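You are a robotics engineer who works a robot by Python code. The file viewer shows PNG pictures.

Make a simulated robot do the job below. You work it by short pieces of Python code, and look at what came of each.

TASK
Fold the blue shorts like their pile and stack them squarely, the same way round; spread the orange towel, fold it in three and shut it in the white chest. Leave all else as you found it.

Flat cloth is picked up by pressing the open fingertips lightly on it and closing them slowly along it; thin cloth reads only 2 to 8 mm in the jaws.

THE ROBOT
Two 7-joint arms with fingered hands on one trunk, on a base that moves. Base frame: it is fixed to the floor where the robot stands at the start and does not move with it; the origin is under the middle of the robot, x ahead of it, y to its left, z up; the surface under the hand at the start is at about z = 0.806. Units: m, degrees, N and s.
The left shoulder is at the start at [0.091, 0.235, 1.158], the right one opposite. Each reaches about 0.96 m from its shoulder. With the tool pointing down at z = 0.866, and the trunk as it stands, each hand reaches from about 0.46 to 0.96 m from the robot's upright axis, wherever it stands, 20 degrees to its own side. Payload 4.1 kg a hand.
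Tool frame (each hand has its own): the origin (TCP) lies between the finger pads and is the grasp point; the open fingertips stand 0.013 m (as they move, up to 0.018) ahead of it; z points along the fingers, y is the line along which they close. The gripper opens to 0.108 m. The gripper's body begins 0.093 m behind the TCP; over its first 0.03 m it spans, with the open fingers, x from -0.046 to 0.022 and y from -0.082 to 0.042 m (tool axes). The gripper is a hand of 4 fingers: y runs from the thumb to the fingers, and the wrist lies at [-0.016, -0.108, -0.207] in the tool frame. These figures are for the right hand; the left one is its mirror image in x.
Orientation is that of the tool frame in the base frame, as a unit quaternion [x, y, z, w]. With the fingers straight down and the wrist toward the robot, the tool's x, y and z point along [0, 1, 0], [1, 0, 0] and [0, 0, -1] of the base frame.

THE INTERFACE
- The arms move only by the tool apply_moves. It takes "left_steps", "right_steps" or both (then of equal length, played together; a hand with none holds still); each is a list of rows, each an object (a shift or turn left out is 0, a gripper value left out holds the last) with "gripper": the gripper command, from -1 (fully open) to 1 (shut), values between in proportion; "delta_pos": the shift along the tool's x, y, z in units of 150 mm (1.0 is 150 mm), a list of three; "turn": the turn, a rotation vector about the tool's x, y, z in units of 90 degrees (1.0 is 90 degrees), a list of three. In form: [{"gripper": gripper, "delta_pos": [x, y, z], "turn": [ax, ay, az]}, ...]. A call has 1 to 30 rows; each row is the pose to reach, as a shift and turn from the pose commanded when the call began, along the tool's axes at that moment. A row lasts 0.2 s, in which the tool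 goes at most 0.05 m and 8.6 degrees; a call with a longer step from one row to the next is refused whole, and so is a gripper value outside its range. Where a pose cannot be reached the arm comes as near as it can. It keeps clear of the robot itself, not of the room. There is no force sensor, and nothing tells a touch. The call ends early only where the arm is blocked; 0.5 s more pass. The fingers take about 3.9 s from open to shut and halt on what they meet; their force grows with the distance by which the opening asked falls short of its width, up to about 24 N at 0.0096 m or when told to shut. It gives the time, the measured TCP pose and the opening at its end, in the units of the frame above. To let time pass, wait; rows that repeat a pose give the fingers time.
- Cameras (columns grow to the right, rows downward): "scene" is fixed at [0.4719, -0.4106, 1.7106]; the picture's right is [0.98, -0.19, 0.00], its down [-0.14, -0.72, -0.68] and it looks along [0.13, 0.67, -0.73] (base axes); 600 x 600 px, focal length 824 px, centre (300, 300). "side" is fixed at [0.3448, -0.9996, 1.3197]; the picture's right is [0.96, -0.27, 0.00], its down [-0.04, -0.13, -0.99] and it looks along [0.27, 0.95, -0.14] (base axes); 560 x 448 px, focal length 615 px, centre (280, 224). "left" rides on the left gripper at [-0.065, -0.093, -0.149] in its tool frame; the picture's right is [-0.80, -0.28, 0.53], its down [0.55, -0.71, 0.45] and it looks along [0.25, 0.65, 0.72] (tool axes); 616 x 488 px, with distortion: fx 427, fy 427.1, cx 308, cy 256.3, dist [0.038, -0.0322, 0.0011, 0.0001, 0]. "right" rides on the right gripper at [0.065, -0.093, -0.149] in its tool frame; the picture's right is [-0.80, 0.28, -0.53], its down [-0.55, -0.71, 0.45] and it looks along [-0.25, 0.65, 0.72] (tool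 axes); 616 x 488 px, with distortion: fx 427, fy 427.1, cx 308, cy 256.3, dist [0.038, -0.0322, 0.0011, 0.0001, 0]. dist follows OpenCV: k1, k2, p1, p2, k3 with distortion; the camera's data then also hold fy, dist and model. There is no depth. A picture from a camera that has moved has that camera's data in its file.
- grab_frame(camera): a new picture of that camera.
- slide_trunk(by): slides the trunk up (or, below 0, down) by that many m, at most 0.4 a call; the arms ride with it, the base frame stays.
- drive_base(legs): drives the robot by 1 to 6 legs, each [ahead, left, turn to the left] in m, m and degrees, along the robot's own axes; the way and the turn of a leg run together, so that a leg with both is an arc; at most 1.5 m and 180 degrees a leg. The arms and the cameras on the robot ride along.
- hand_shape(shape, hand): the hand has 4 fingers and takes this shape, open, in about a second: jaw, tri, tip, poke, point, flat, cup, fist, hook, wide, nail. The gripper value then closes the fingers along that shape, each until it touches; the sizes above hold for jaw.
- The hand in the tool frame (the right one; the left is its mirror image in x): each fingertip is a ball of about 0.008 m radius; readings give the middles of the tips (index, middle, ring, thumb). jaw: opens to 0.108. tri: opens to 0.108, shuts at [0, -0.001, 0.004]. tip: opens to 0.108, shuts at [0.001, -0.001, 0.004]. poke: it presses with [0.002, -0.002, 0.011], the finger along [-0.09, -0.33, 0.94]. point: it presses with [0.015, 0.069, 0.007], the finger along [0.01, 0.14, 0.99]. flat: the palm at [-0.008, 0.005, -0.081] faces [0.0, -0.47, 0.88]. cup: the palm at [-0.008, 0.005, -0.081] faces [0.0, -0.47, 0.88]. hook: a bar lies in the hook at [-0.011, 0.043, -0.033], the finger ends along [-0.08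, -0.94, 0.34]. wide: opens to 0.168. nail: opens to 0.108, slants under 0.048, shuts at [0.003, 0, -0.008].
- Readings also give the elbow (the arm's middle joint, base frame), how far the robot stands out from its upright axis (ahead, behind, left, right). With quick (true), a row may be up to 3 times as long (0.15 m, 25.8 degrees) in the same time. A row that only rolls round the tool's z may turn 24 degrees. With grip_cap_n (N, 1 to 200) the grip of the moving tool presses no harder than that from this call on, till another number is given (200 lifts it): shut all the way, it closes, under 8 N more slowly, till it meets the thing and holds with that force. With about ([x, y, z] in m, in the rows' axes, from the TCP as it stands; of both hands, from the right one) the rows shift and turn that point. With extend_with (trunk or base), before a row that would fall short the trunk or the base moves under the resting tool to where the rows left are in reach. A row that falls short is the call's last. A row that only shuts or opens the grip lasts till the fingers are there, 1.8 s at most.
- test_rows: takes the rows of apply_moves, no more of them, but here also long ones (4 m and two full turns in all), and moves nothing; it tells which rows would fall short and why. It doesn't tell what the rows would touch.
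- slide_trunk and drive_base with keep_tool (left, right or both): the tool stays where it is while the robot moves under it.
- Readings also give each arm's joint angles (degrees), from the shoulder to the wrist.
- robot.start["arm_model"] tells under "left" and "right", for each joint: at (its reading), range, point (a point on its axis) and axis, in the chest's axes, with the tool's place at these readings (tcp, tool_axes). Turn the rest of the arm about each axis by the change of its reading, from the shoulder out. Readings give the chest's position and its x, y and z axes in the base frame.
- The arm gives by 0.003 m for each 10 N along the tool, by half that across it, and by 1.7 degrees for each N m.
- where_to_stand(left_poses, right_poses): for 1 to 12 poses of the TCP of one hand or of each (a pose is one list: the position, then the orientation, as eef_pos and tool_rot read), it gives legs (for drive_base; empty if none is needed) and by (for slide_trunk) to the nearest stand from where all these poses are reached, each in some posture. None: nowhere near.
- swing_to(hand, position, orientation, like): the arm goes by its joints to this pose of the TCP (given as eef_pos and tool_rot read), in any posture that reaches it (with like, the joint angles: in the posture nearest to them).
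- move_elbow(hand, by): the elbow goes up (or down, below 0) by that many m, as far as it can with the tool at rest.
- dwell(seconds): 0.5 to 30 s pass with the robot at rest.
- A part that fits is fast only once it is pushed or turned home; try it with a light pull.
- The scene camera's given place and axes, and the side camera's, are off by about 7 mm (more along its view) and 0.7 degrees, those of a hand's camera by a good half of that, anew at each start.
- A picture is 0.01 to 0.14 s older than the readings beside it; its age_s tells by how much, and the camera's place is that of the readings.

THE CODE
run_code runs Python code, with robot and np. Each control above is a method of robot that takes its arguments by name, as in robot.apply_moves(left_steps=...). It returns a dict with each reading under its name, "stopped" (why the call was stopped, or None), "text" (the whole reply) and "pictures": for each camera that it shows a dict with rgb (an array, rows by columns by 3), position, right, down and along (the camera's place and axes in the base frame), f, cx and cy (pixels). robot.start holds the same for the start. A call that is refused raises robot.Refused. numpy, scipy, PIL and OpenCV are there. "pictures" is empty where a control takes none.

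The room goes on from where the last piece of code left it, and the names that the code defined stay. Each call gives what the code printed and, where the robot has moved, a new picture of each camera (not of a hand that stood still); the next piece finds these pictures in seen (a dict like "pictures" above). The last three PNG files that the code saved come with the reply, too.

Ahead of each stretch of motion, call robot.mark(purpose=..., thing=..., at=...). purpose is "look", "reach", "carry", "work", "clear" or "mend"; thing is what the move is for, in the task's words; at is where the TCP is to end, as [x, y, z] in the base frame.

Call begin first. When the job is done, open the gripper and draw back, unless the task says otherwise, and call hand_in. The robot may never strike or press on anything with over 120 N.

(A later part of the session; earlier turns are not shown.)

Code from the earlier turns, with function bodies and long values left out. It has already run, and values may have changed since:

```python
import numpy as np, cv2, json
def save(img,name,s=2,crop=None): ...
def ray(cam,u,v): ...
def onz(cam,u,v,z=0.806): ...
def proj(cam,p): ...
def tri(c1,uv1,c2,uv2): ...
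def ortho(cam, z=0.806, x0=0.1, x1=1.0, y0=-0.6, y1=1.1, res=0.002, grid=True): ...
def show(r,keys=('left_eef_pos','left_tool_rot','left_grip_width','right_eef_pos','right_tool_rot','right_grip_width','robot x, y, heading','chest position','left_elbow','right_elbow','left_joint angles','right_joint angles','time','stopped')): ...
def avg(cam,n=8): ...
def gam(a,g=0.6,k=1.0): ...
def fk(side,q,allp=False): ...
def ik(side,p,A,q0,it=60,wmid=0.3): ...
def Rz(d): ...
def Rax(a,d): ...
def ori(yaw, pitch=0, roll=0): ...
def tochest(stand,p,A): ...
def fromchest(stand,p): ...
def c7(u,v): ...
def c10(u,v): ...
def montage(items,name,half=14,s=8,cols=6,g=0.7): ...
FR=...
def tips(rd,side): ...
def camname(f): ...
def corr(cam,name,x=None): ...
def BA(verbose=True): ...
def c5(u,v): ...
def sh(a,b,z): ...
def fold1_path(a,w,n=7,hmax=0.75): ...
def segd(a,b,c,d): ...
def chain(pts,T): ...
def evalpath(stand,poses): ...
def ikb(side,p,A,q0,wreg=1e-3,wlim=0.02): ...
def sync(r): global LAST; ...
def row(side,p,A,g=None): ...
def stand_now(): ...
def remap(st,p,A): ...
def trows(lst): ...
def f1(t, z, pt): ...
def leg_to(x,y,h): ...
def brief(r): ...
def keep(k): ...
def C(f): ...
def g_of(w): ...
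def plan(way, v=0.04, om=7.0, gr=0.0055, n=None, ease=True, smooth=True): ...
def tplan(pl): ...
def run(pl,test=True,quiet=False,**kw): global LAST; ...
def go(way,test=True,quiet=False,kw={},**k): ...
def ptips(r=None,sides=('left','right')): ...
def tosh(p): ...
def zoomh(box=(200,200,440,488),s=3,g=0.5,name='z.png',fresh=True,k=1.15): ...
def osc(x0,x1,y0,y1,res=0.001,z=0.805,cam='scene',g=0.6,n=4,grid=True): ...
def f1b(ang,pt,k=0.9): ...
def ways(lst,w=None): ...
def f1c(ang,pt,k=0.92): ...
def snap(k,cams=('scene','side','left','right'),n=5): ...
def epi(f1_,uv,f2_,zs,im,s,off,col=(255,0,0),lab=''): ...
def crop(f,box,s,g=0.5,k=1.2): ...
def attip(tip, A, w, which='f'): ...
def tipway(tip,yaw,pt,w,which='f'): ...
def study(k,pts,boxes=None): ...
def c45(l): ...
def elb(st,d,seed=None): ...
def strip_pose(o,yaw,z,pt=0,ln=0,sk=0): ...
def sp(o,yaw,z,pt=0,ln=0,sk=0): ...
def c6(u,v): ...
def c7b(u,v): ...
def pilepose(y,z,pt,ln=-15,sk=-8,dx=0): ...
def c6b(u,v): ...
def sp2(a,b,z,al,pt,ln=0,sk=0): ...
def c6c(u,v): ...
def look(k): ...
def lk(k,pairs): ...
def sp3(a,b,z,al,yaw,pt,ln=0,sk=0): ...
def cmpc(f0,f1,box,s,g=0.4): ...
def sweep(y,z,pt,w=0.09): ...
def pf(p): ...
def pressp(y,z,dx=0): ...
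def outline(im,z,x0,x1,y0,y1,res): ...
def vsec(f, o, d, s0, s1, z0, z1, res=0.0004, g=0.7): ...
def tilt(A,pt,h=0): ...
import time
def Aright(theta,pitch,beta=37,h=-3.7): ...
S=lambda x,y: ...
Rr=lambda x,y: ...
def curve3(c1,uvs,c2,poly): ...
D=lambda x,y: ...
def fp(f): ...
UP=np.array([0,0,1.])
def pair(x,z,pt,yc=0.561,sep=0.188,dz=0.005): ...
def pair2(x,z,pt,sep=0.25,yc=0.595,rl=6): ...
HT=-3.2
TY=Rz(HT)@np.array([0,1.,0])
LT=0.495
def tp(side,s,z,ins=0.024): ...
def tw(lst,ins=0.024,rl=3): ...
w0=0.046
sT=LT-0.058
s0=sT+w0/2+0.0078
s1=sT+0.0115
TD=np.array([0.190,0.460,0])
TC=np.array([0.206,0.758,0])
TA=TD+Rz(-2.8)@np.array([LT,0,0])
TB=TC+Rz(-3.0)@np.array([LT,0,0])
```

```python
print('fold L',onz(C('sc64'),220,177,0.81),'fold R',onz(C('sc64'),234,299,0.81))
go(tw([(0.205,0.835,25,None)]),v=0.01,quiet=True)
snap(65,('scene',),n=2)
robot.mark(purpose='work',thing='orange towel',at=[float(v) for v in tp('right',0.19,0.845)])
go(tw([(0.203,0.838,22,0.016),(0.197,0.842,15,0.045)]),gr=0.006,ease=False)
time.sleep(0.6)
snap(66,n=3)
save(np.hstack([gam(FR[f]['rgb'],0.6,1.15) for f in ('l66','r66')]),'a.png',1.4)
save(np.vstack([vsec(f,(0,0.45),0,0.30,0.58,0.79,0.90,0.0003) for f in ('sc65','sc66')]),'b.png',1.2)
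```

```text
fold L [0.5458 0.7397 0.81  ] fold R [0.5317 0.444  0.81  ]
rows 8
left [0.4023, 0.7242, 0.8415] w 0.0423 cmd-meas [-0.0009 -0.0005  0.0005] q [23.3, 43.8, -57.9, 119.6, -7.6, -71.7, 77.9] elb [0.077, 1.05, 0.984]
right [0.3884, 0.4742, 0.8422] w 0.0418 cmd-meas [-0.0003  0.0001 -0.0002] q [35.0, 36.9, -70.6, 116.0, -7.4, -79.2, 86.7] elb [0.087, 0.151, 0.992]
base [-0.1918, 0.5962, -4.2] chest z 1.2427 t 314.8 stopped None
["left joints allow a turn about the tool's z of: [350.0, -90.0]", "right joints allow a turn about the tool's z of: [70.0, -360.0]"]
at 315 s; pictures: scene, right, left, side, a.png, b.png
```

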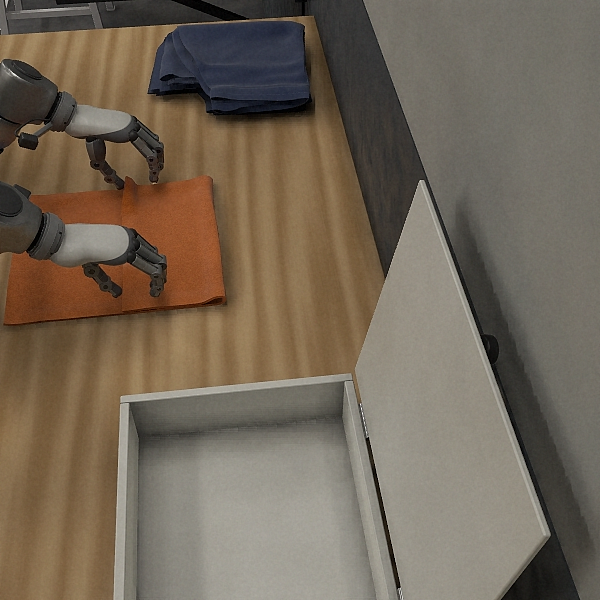

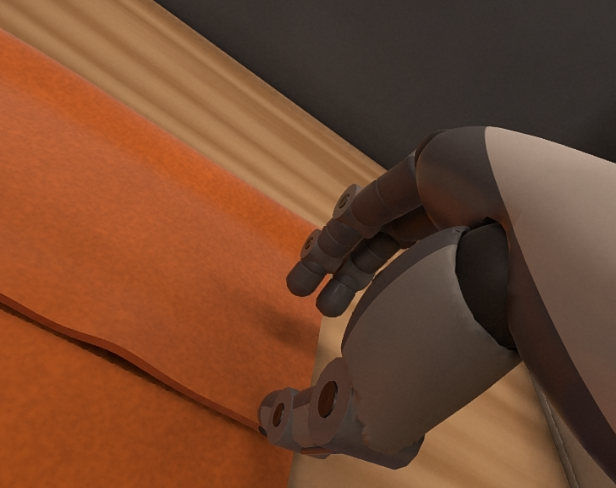

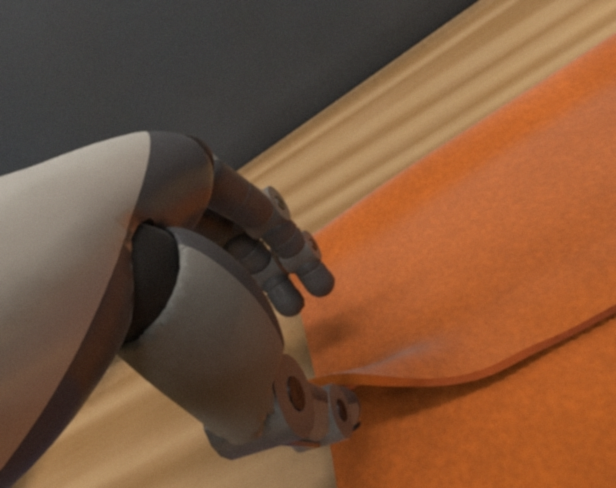

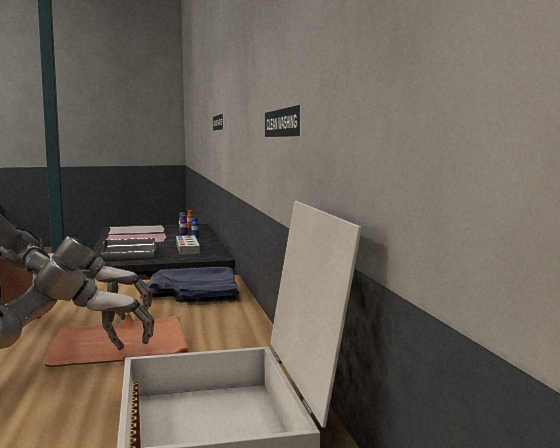

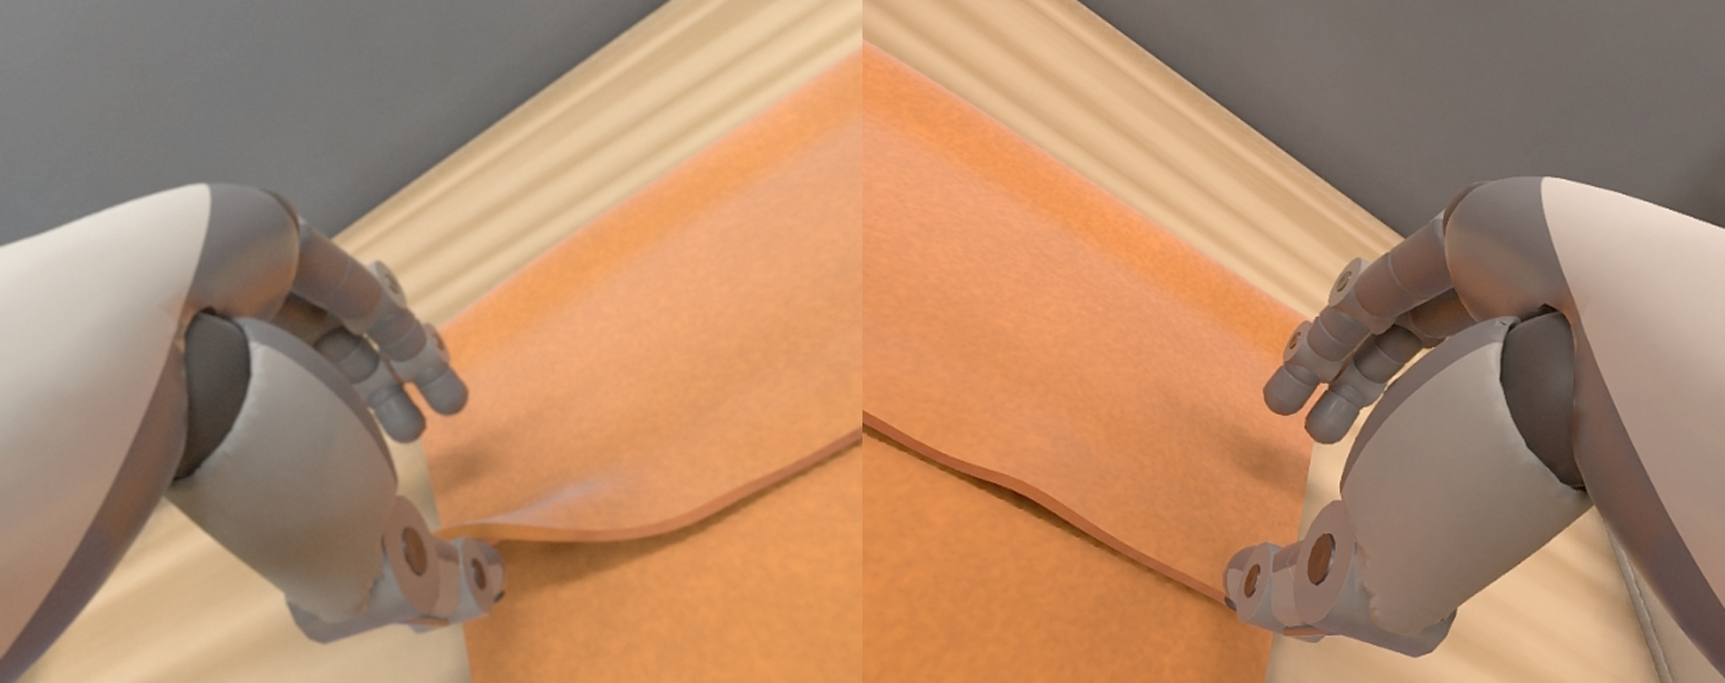

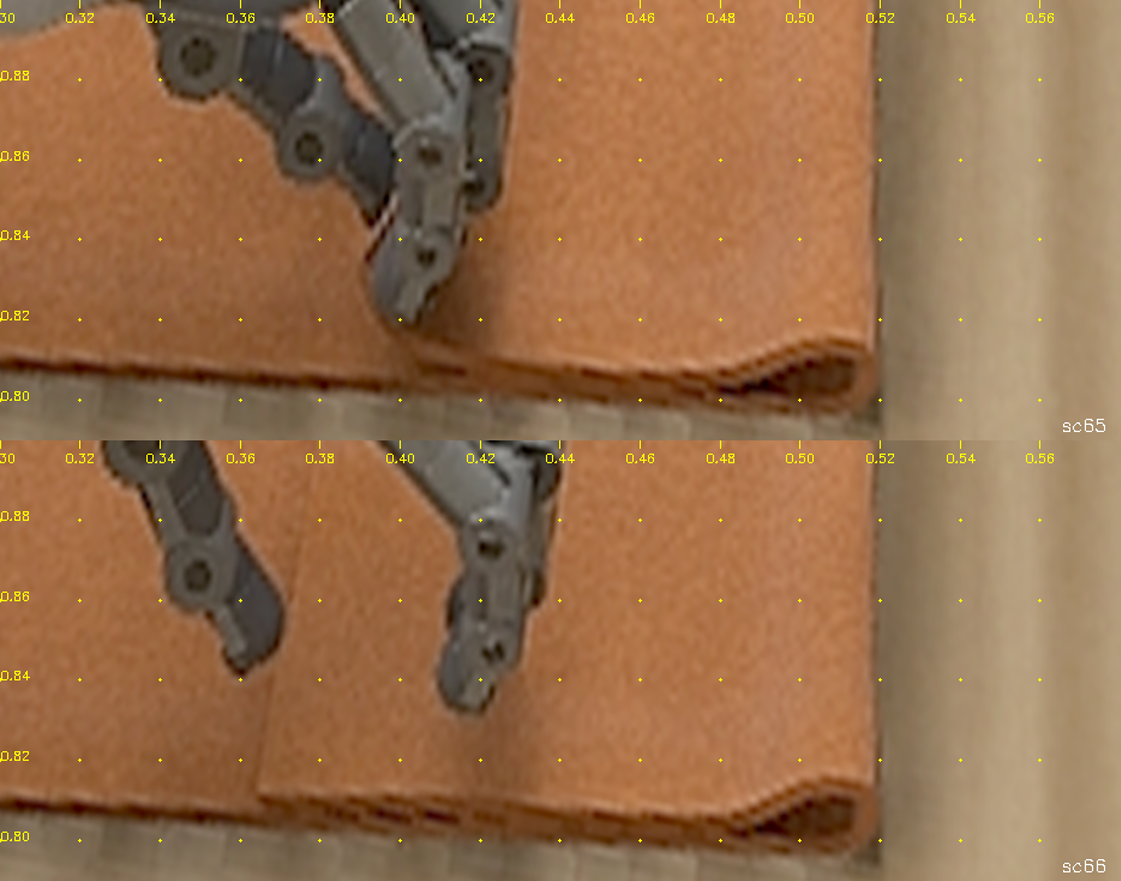

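```python
seed={'left':LAST['left_joint angles'],'right':LAST['right_joint angles']}
st=(-0.285,0.603,-4.2,0.1)
for s,z,pt in ((0.027,0.813,4),(0.12,0.90,-3),(0.29,0.84,-15)):
    d={k:v[0][:2] for k,v in tw([(s,z,pt,0)]).items()}; print(elb(st,d,seed), trows([(st,d)])[:80])
robot.mark(purpose='reach',thing='orange towel',at=[float(v) for v in tp('right',0.03,0.813)])
go(tw([(0.175,0.846,12,0.046),(0.135,0.862,6,0.046)]),v=0.02,quiet=True)
R=robot.drive_base(legs=[[-0.095,0,0]]); sync(R); brief(R)
snap(67,n=4)
save(np.hstack([gam(FR[f]['rgb'],0.6,1.15) for f in ('l67','r67')]),'a.png',1.4)
save(np.hstack([gam(ortho(C(f),0.806,0.15,0.58,0.40,0.82,0.0007),0.6,1.1) for f in ('sc67','l67','r67')]),'b.png',1)
```

```text
[('l', 0.0, 16, [19, 45, -60, 127, -1, -79, 77], [-0.04, 1.07, 0.98]), ('r', 0.0, 20, [31, 38, -73, 123, 0, -85, 86], [-0.03, 0.15, 0.98])] every row is in reach
[('l', 0.0, 21, [39, 48, -55, 122, 28, -84, 73], [0.07, 1.06, 1.05]), ('r', 0.0, 25, [50, 40, -66, 118, 28, -85, 82], [0.06, 0.15, 1.07])] every row is in reach
[('l', 0.0, 41, [53, 28, -48, 70, 43, -73, 44], [0.15, 0.92, 1.06]), ('r', 0.0, 43, [59, 20, -55, 63, 45, -71, 49], [0.13, 0.29, 1.08])] every row is in reach
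left [0.2475, 0.7342, 0.8613] w 0.0456 cmd-meas [0. 0. 0.] q [23.0, 46.5, -57.6, 131.3, 2.5, -83.0, 76.4] elb [-0.02, 1.071, 0.995]
right [0.2343, 0.4838, 0.8615] w 0.0449 cmd-meas [0. 0. 0.] q [35.0, 38.5, -70.0, 127.5, 2.6, -90.0, 85.2] elb [-0.007, 0.149, 0.999]
base [-0.2816, 0.598, -3.6] chest z 1.2437 t 318.2 stopped None
at 318 s; pictures: scene, right, left, side, a.png, b.png
```

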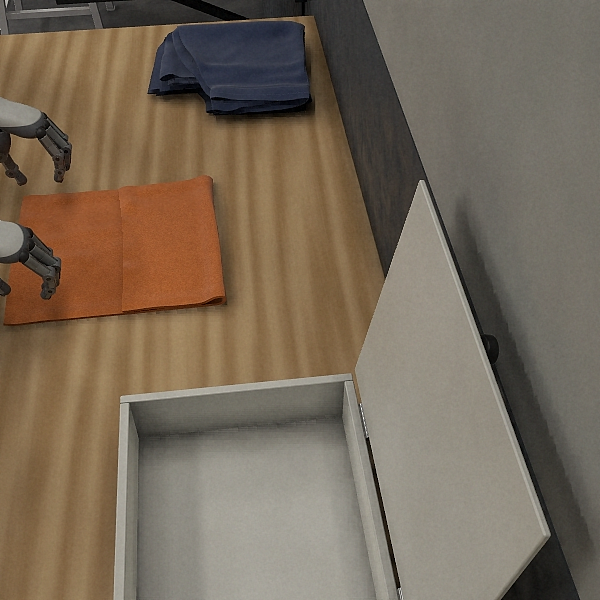

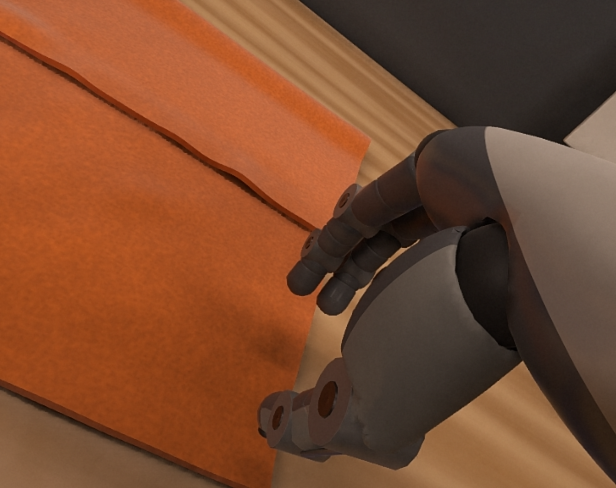

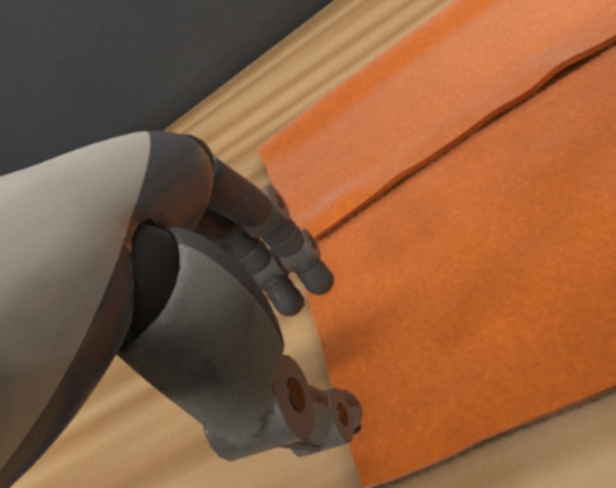

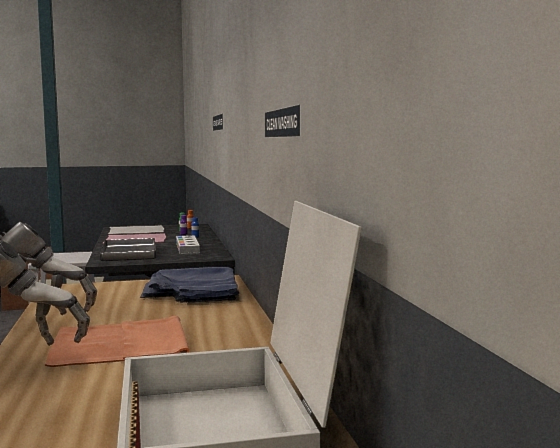

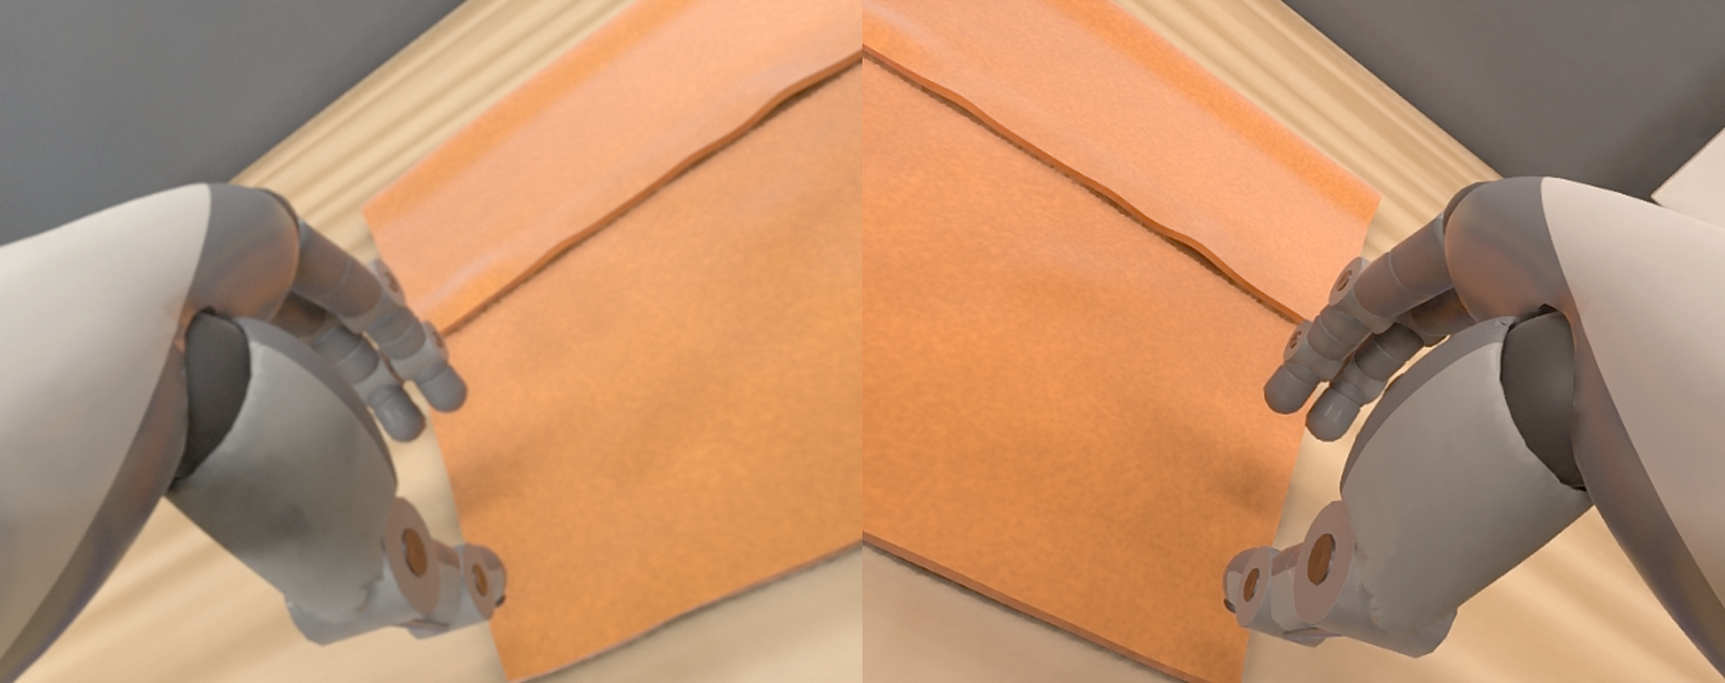

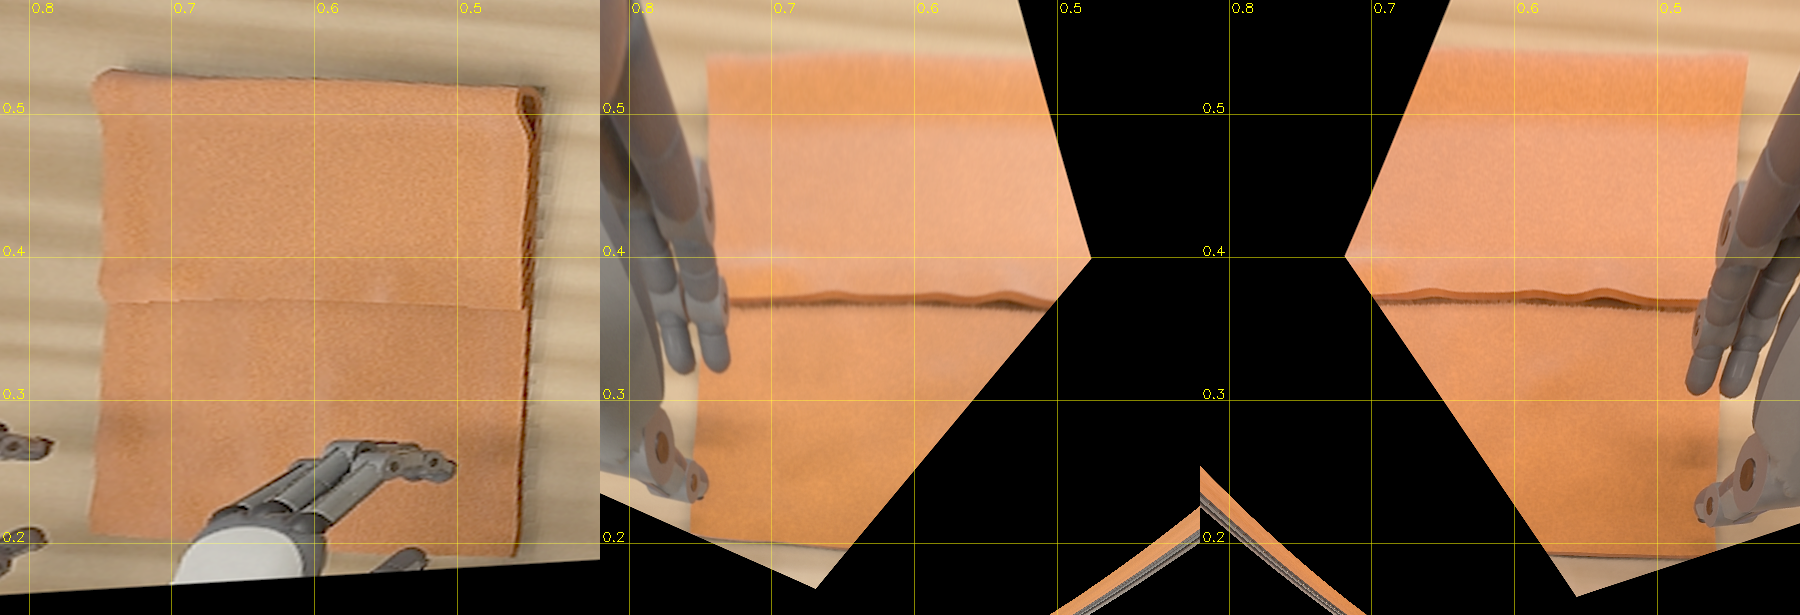

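```python
TD=np.array([0.189,0.460,0]); TC=np.array([0.204,0.757,0]); TA=TD+Rz(-2.4)@np.array([LT,0,0]); TB=TC+Rz(-2.4)@np.array([LT,0,0])
w0=0.046; sF=0.057; s0=sF-w0/2-0.0078; s1=sF-0.013
robot.mark(purpose='reach',thing='orange towel',at=[float(v) for v in tp('right',s1,0.813)])
go(tw([(s0,0.826,4.2,w0),(s0,0.813,4.2,w0)]),v=0.012,gr=0.006,kw=dict(grip_cap_n=16)); ptips()
snap(68,('left','right'),n=2)
go(tw([(s1,0.8122,4.2,0.006),(s1,0.8128,4.2,0.0),(s1,0.8128,4.2,0.0)]),gr=0.004,ease=False); ptips()
snap(69,n=2)
save(np.vstack([np.hstack([gam(FR[f]['rgb'],0.6,1.15) for f in ('l%d'%k,'r%d'%k)]) for k in (68,69)]),'a.png',1.3)
save(np.hstack([vsec(f,(0,0.46),0,0.16,0.34,0.79,0.92,0.0003) for f in ('sc69','sd69')]),'b.png',1.3)
```

```text
rows 6
left [0.2279, 0.7318, 0.8148] w 0.0459 cmd-meas [ 0.0009  0.0001 -0.0018] q [19.0, 44.9, -60.0, 127.4, -1.4, -78.9, 76.5] elb [-0.044, 1.068, 0.978]
right [0.2158, 0.4832, 0.8155] w 0.0453 cmd-meas [ 0.0007 -0.0003 -0.0025] q [31.1, 38.1, -72.8, 123.9, -1.2, -85.6, 86.5] elb [-0.03, 0.148, 0.983]
base [-0.2815, 0.598, -3.6] chest z 1.2439 t 319.7 stopped None
["left joints allow a turn about the tool's z of: [100.0, -70.0]", "right joints allow a turn about the tool's z of: [40.0, -110.0]"]
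left tool [[-0.0089, 0.0302, 0.0049], [0.0096, 0.0293, 0.0041], [0.0278, 0.0304, 0.0018], [0.0032, -0.0314, 0.0038]] z [0.8126 0.8124 0.8139 0.8085]
right tool [[0.0087, 0.0297, 0.0043], [-0.0093, 0.0315, 0.0041], [-0.028, 0.0302, -0.0005], [-0.0027, -0.0311, 0.0024]] z [0.8139 0.8133 0.8167 0.8106]
rows 12
left [0.2456, 0.7314, 0.814] w 0.0108 cmd-meas [ 0.001  -0.0002 -0.0012] q [21.0, 44.9, -59.8, 125.2, 0.4, -77.6, 76.5] elb [-0.031, 1.065, 0.982]
right [0.2339, 0.4827, 0.8142] w 0.0097 cmd-meas [ 0.0004 -0.0006 -0.0014] q [32.3, 37.7, -71.7, 121.5, 0.3, -83.9, 85.7] elb [-0.022, 0.151, 0.985]
base [-0.2815, 0.598, -3.6] chest z 1.2432 t 322.8 stopped None
["left joints allow a turn about the tool's z of: [80.0, -50.0]", "right joints allow a turn about the tool's z of: [40.0, -360.0]"]
left tool [[-0.01, 0.0125, 0.0046], [0.01, 0.0124, 0.0039], [0.027, 0.0096, 0.0013], [-0.0021, -0.0058, 0.0012]] z [0.8109 0.8105 0.812  0.8125]
right tool [[0.0081, 0.0112, 0.0034], [-0.0097, 0.0118, 0.0026], [-0.0277, 0.0078, 0.0005], [0.0021, -0.006, 0.0009]] z [0.8121 0.812  0.8128 0.813 ]
at 323 s; pictures: scene, right, left, side, a.png, b.png
```

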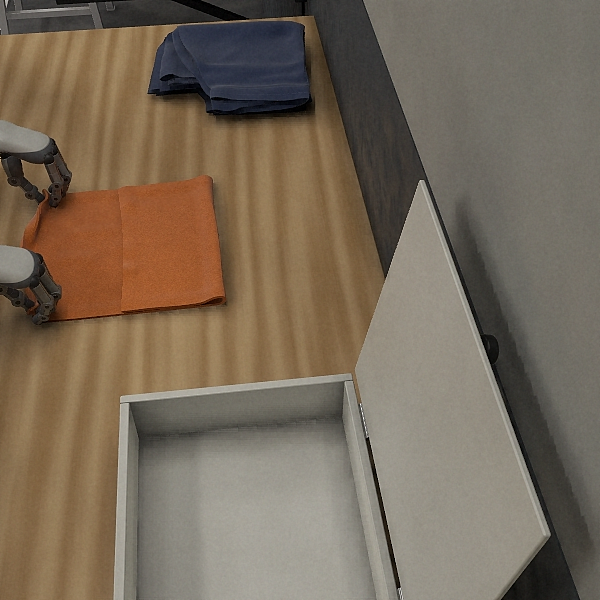

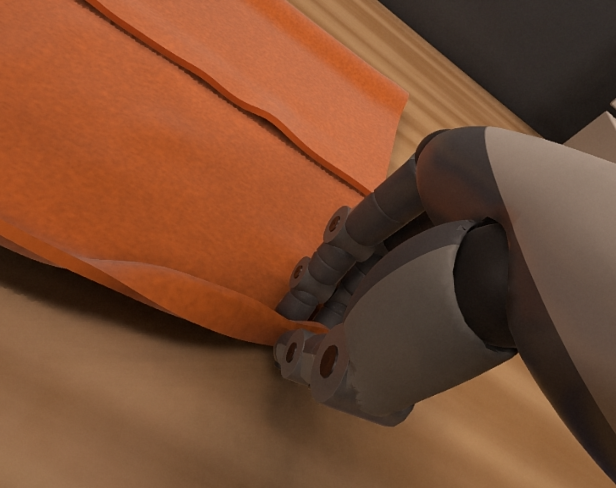

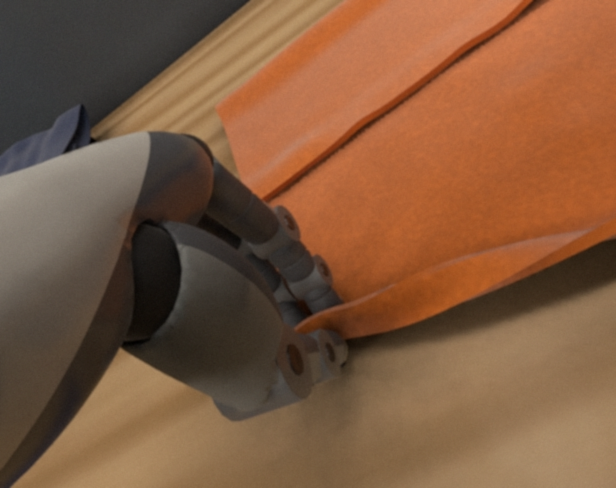

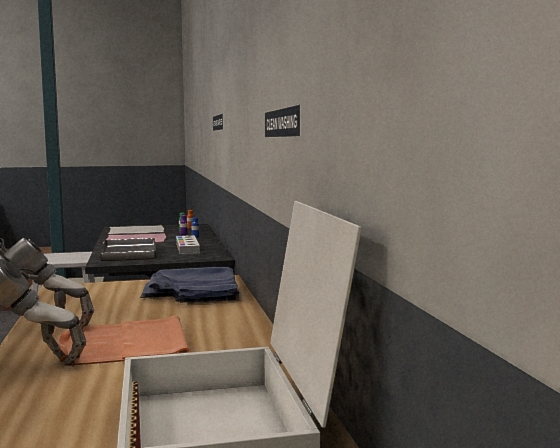

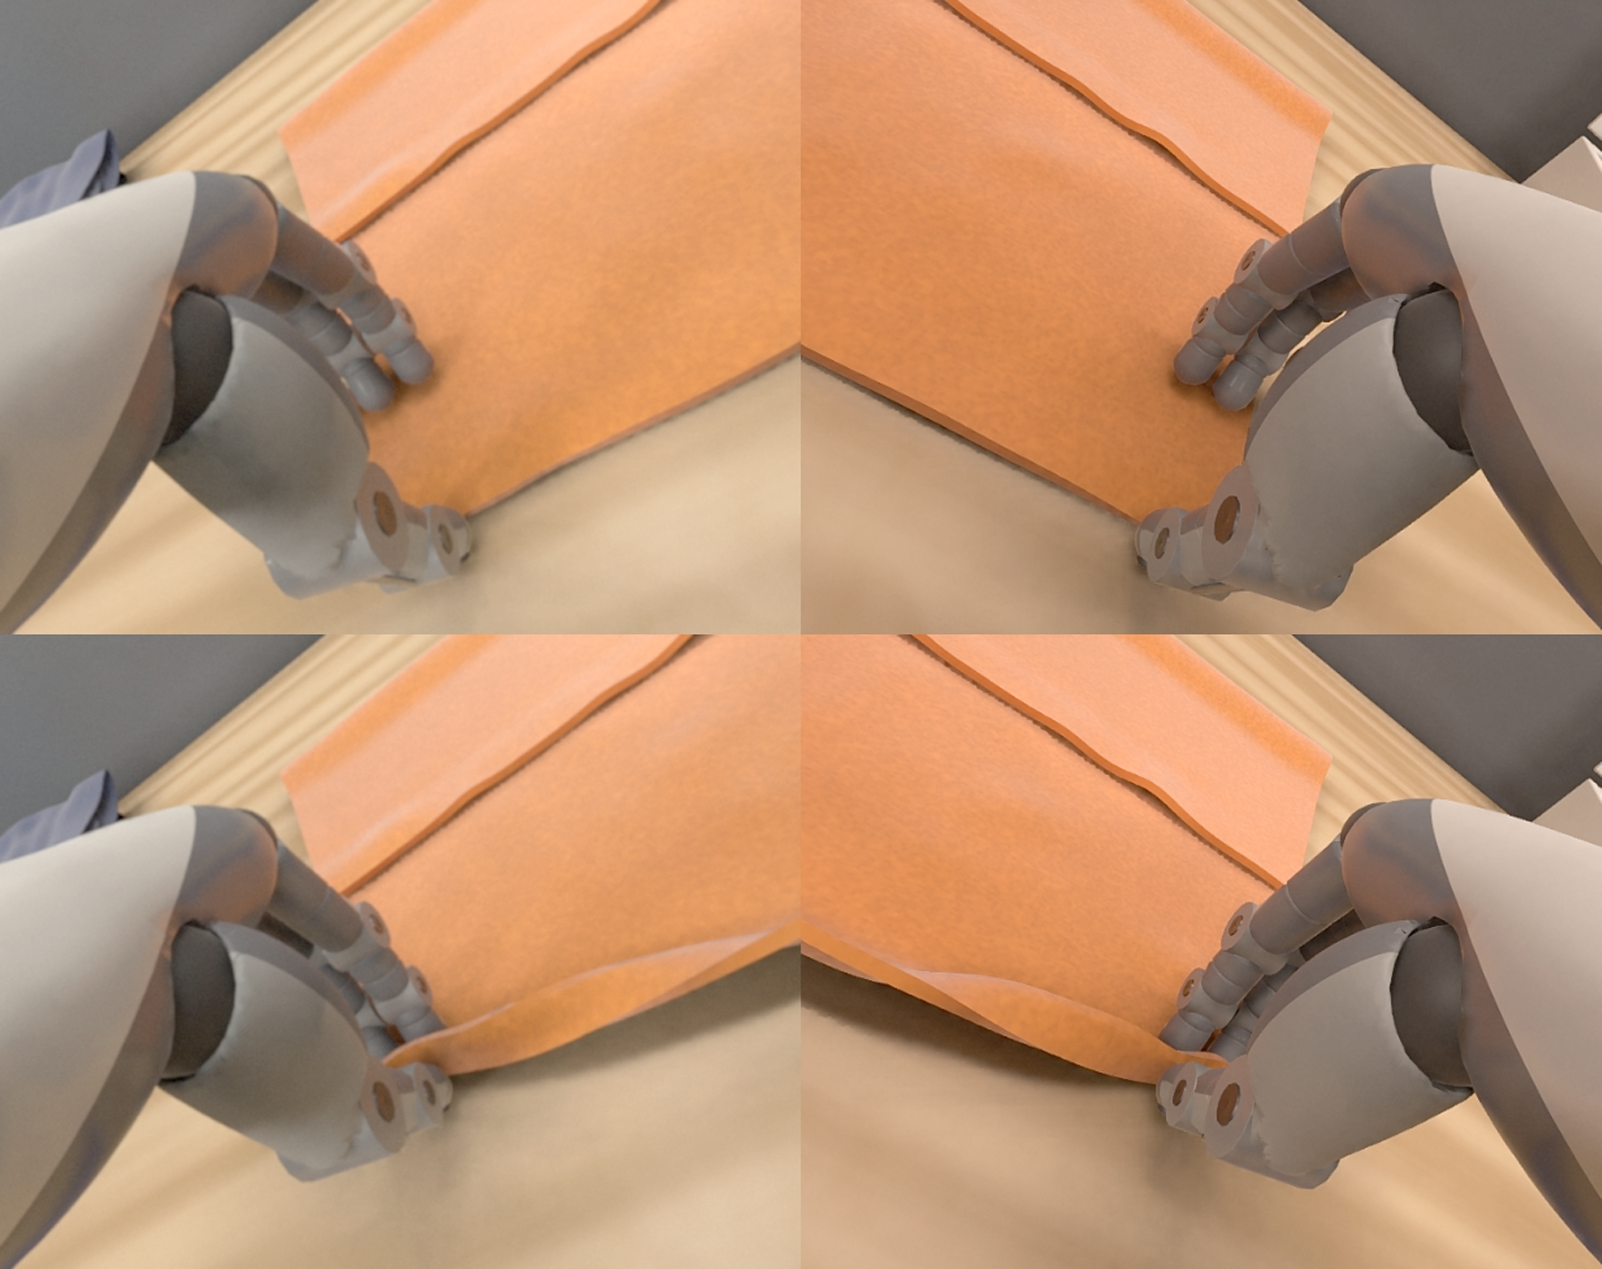

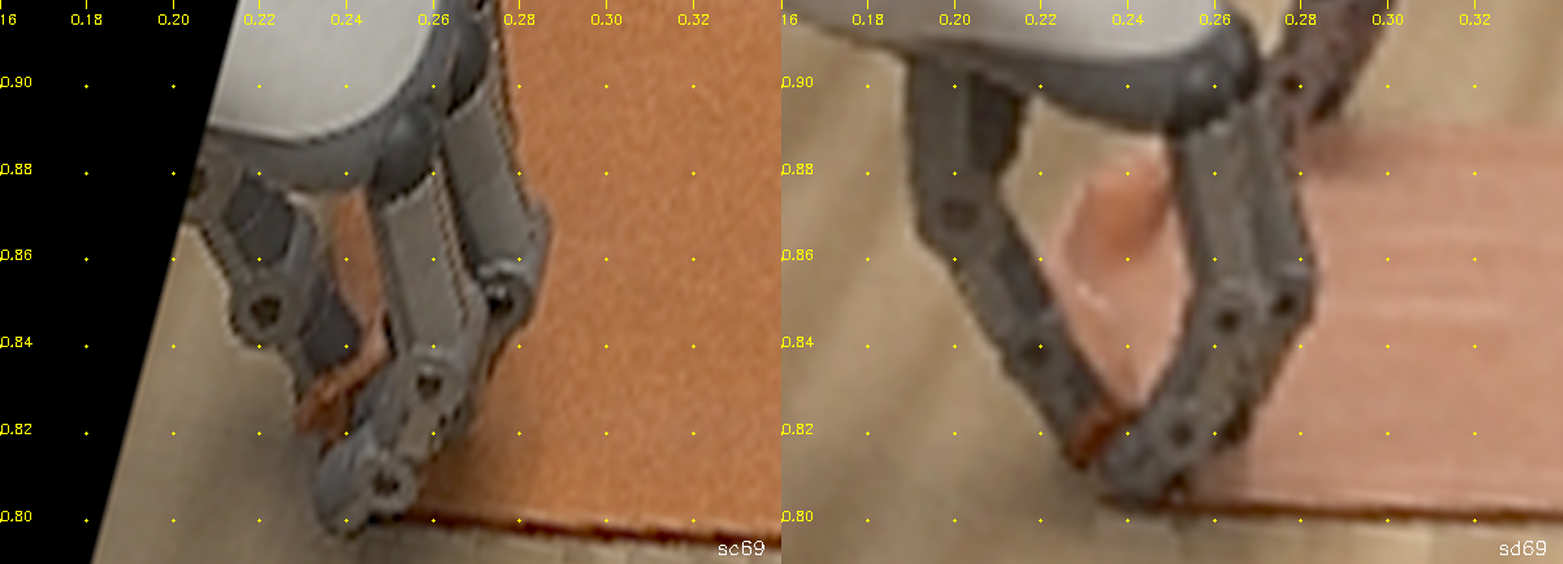

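```python
robot.mark(purpose='work',thing='orange towel',at=[float(v) for v in tp('right',0.28,0.842)])
go(tw([(0.056,0.845,3,None),(0.10,0.892,-1,None),(0.165,0.908,-6,None),(0.228,0.885,-11,None),(0.266,0.852,-14,None)]),v=0.02,om=4); ptips()
snap(70,n=3)
save(np.hstack([gam(FR[f]['rgb'],0.6,1.15) for f in ('l70','r70')]),'a.png',1.4)
save(vsec('sc70',(0,0.45),0,0.30,0.58,0.79,0.92,0.0003),'b.png',1.2)
save(gam(ortho(C('sc70'),0.81,0.30,0.58,0.40,0.82,0.0005),0.6,1.1),'c.png',1.2)
```

```text
rows 16
left [0.4682, 0.722, 0.8522] w 0.0042 cmd-meas [ 0.0002 -0.0001 -0.0002] q [51.7, 34.1, -52.6, 81.4, 44.3, -74.2, 51.8] elb [0.135, 0.957, 1.072]
right [0.4559, 0.4727, 0.8527] w 0.0043 cmd-meas [ 0.0002  0.0001 -0.0007] q [57.5, 26.5, -59.0, 76.6, 44.2, -73.5, 58.0] elb [0.117, 0.247, 1.082]
base [-0.2815, 0.598, -3.6] chest z 1.2446 t 326.8 stopped None
["left joints allow a turn about the tool's z of: [80.0, -80.0]", "right joints allow a turn about the tool's z of: [70.0, -70.0]"]
left tool [[-0.0074, 0.0108, 0.0037], [0.0084, 0.0116, 0.0042], [0.0273, 0.005, 0.0009], [-0.0015, -0.008, 0.0028]] z [0.8464 0.845  0.8489 0.8515]
right tool [[0.0084, 0.0099, 0.0034], [-0.0096, 0.009, 0.0044], [-0.0279, 0.0055, 0.0001], [0.0006, -0.0058, 0.0023]] z [0.8475 0.8457 0.8498 0.8519]
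at 327 s; pictures: scene, right, left, side, a.png, b.png, c.png
```

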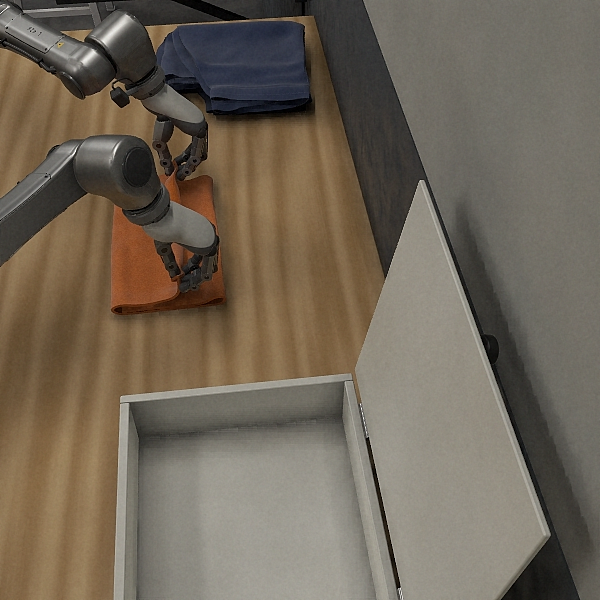

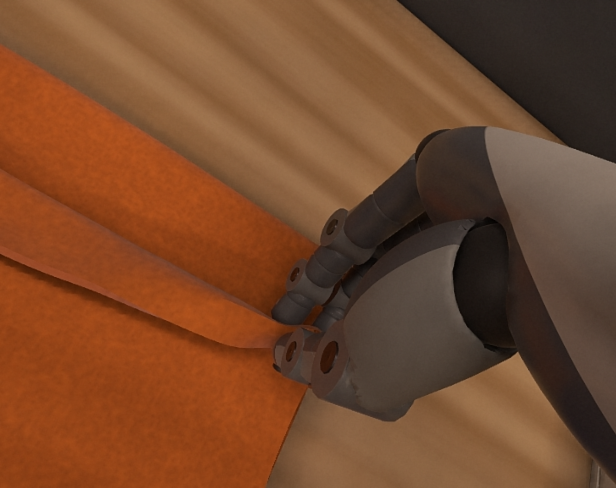

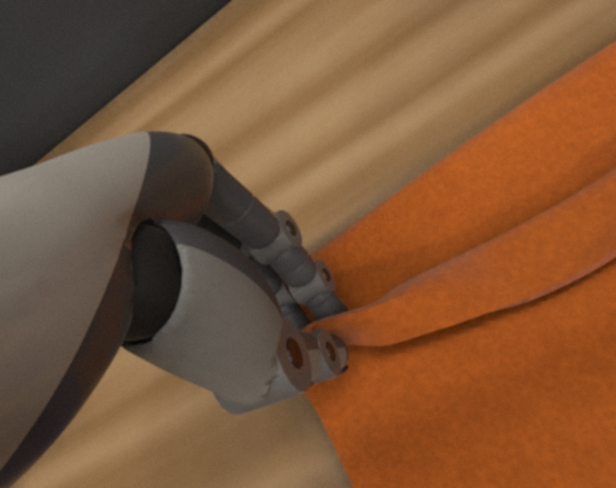

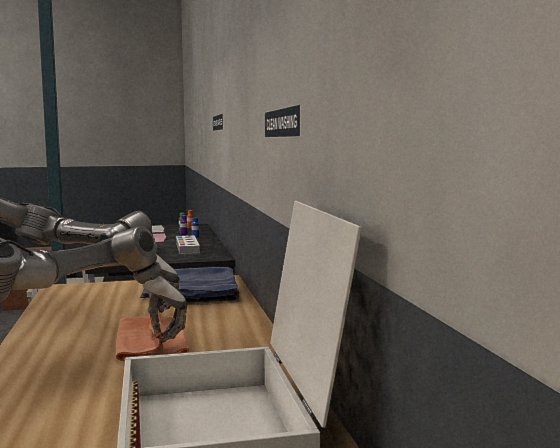

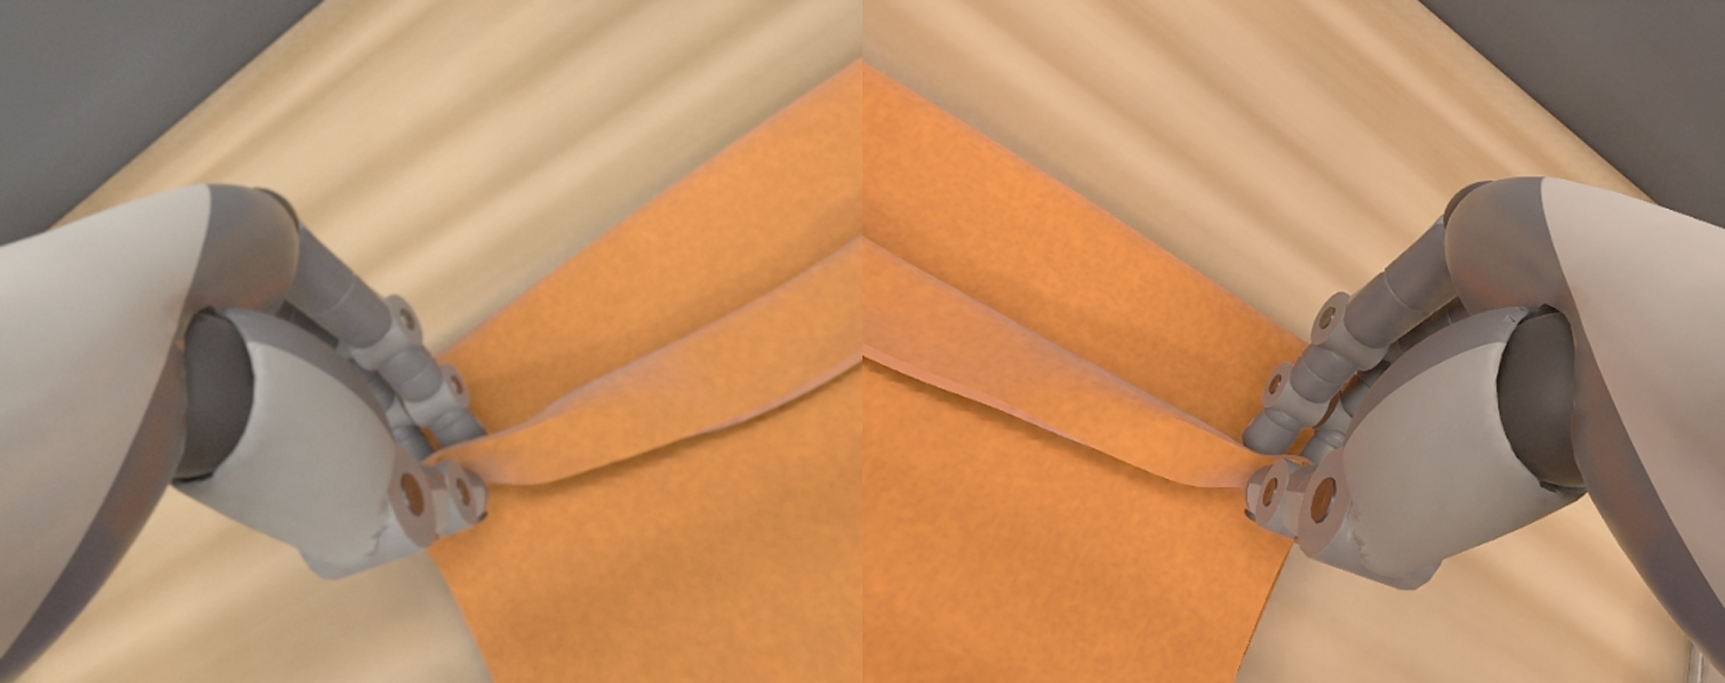

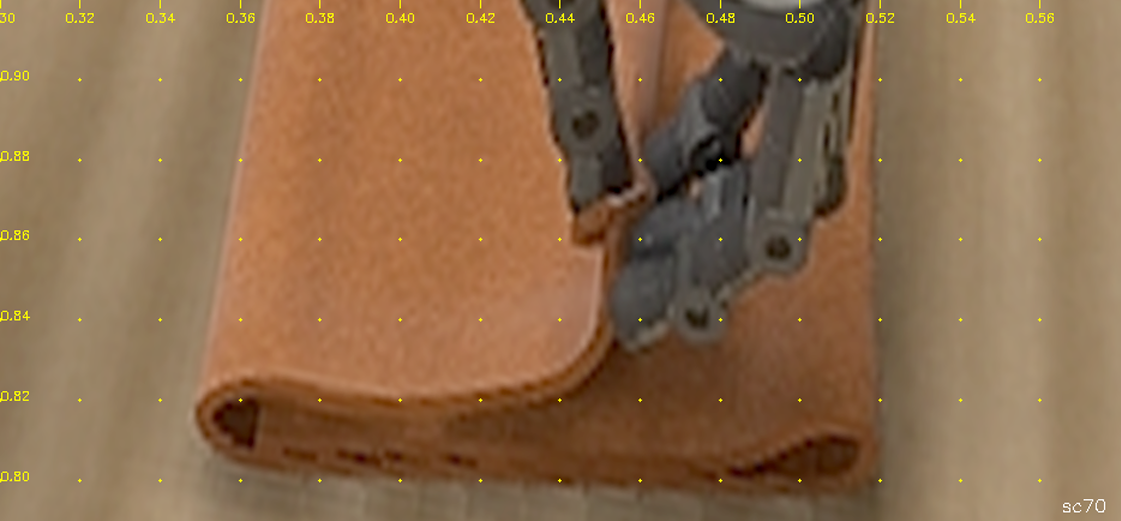

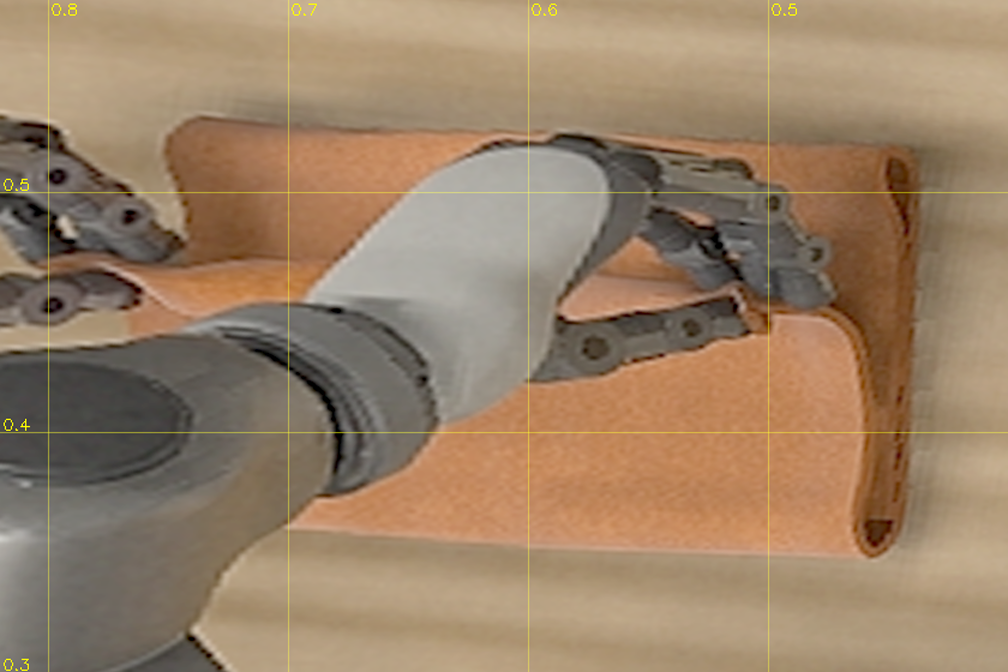

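```python
go(tw([(0.283,0.841,-14,None)]),v=0.01,quiet=True)
robot.mark(purpose='clear',thing='orange towel',at=[float(v) for v in tp('right',0.30,0.852)])
go(tw([(0.287,0.843,-13,0.016),(0.302,0.852,-8,0.05)]),gr=0.006,ease=False)
time.sleep(0.6)
snap(71,n=3)
save(np.hstack([gam(FR[f]['rgb'],0.6,1.15) for f in ('l71','r71')]),'a.png',1.4)
save(vsec('sc71',(0,0.45),0,0.30,0.58,0.79,0.92,0.0003),'b.png',1.2)
```

```text
rows 9
left [0.5046, 0.7205, 0.853] w 0.0464 cmd-meas [-0.0002 -0.0001 -0.001 ] q [52.5, 32.4, -52.7, 76.5, 39.8, -67.8, 50.8] elb [0.14, 0.945, 1.07]
right [0.4925, 0.4714, 0.8528] w 0.0466 cmd-meas [-0.0004 -0.0001 -0.0008] q [59.0, 24.9, -60.7, 71.1, 40.2, -67.0, 57.9] elb [0.123, 0.259, 1.085]
base [-0.2815, 0.598, -3.6] chest z 1.2438 t 330.8 stopped None
["left joints allow a turn about the tool's z of: [70.0, -80.0]", "right joints allow a turn about the tool's z of: [60.0, -70.0]"]
at 331 s; pictures: scene, right, left, side, a.png, b.png
```

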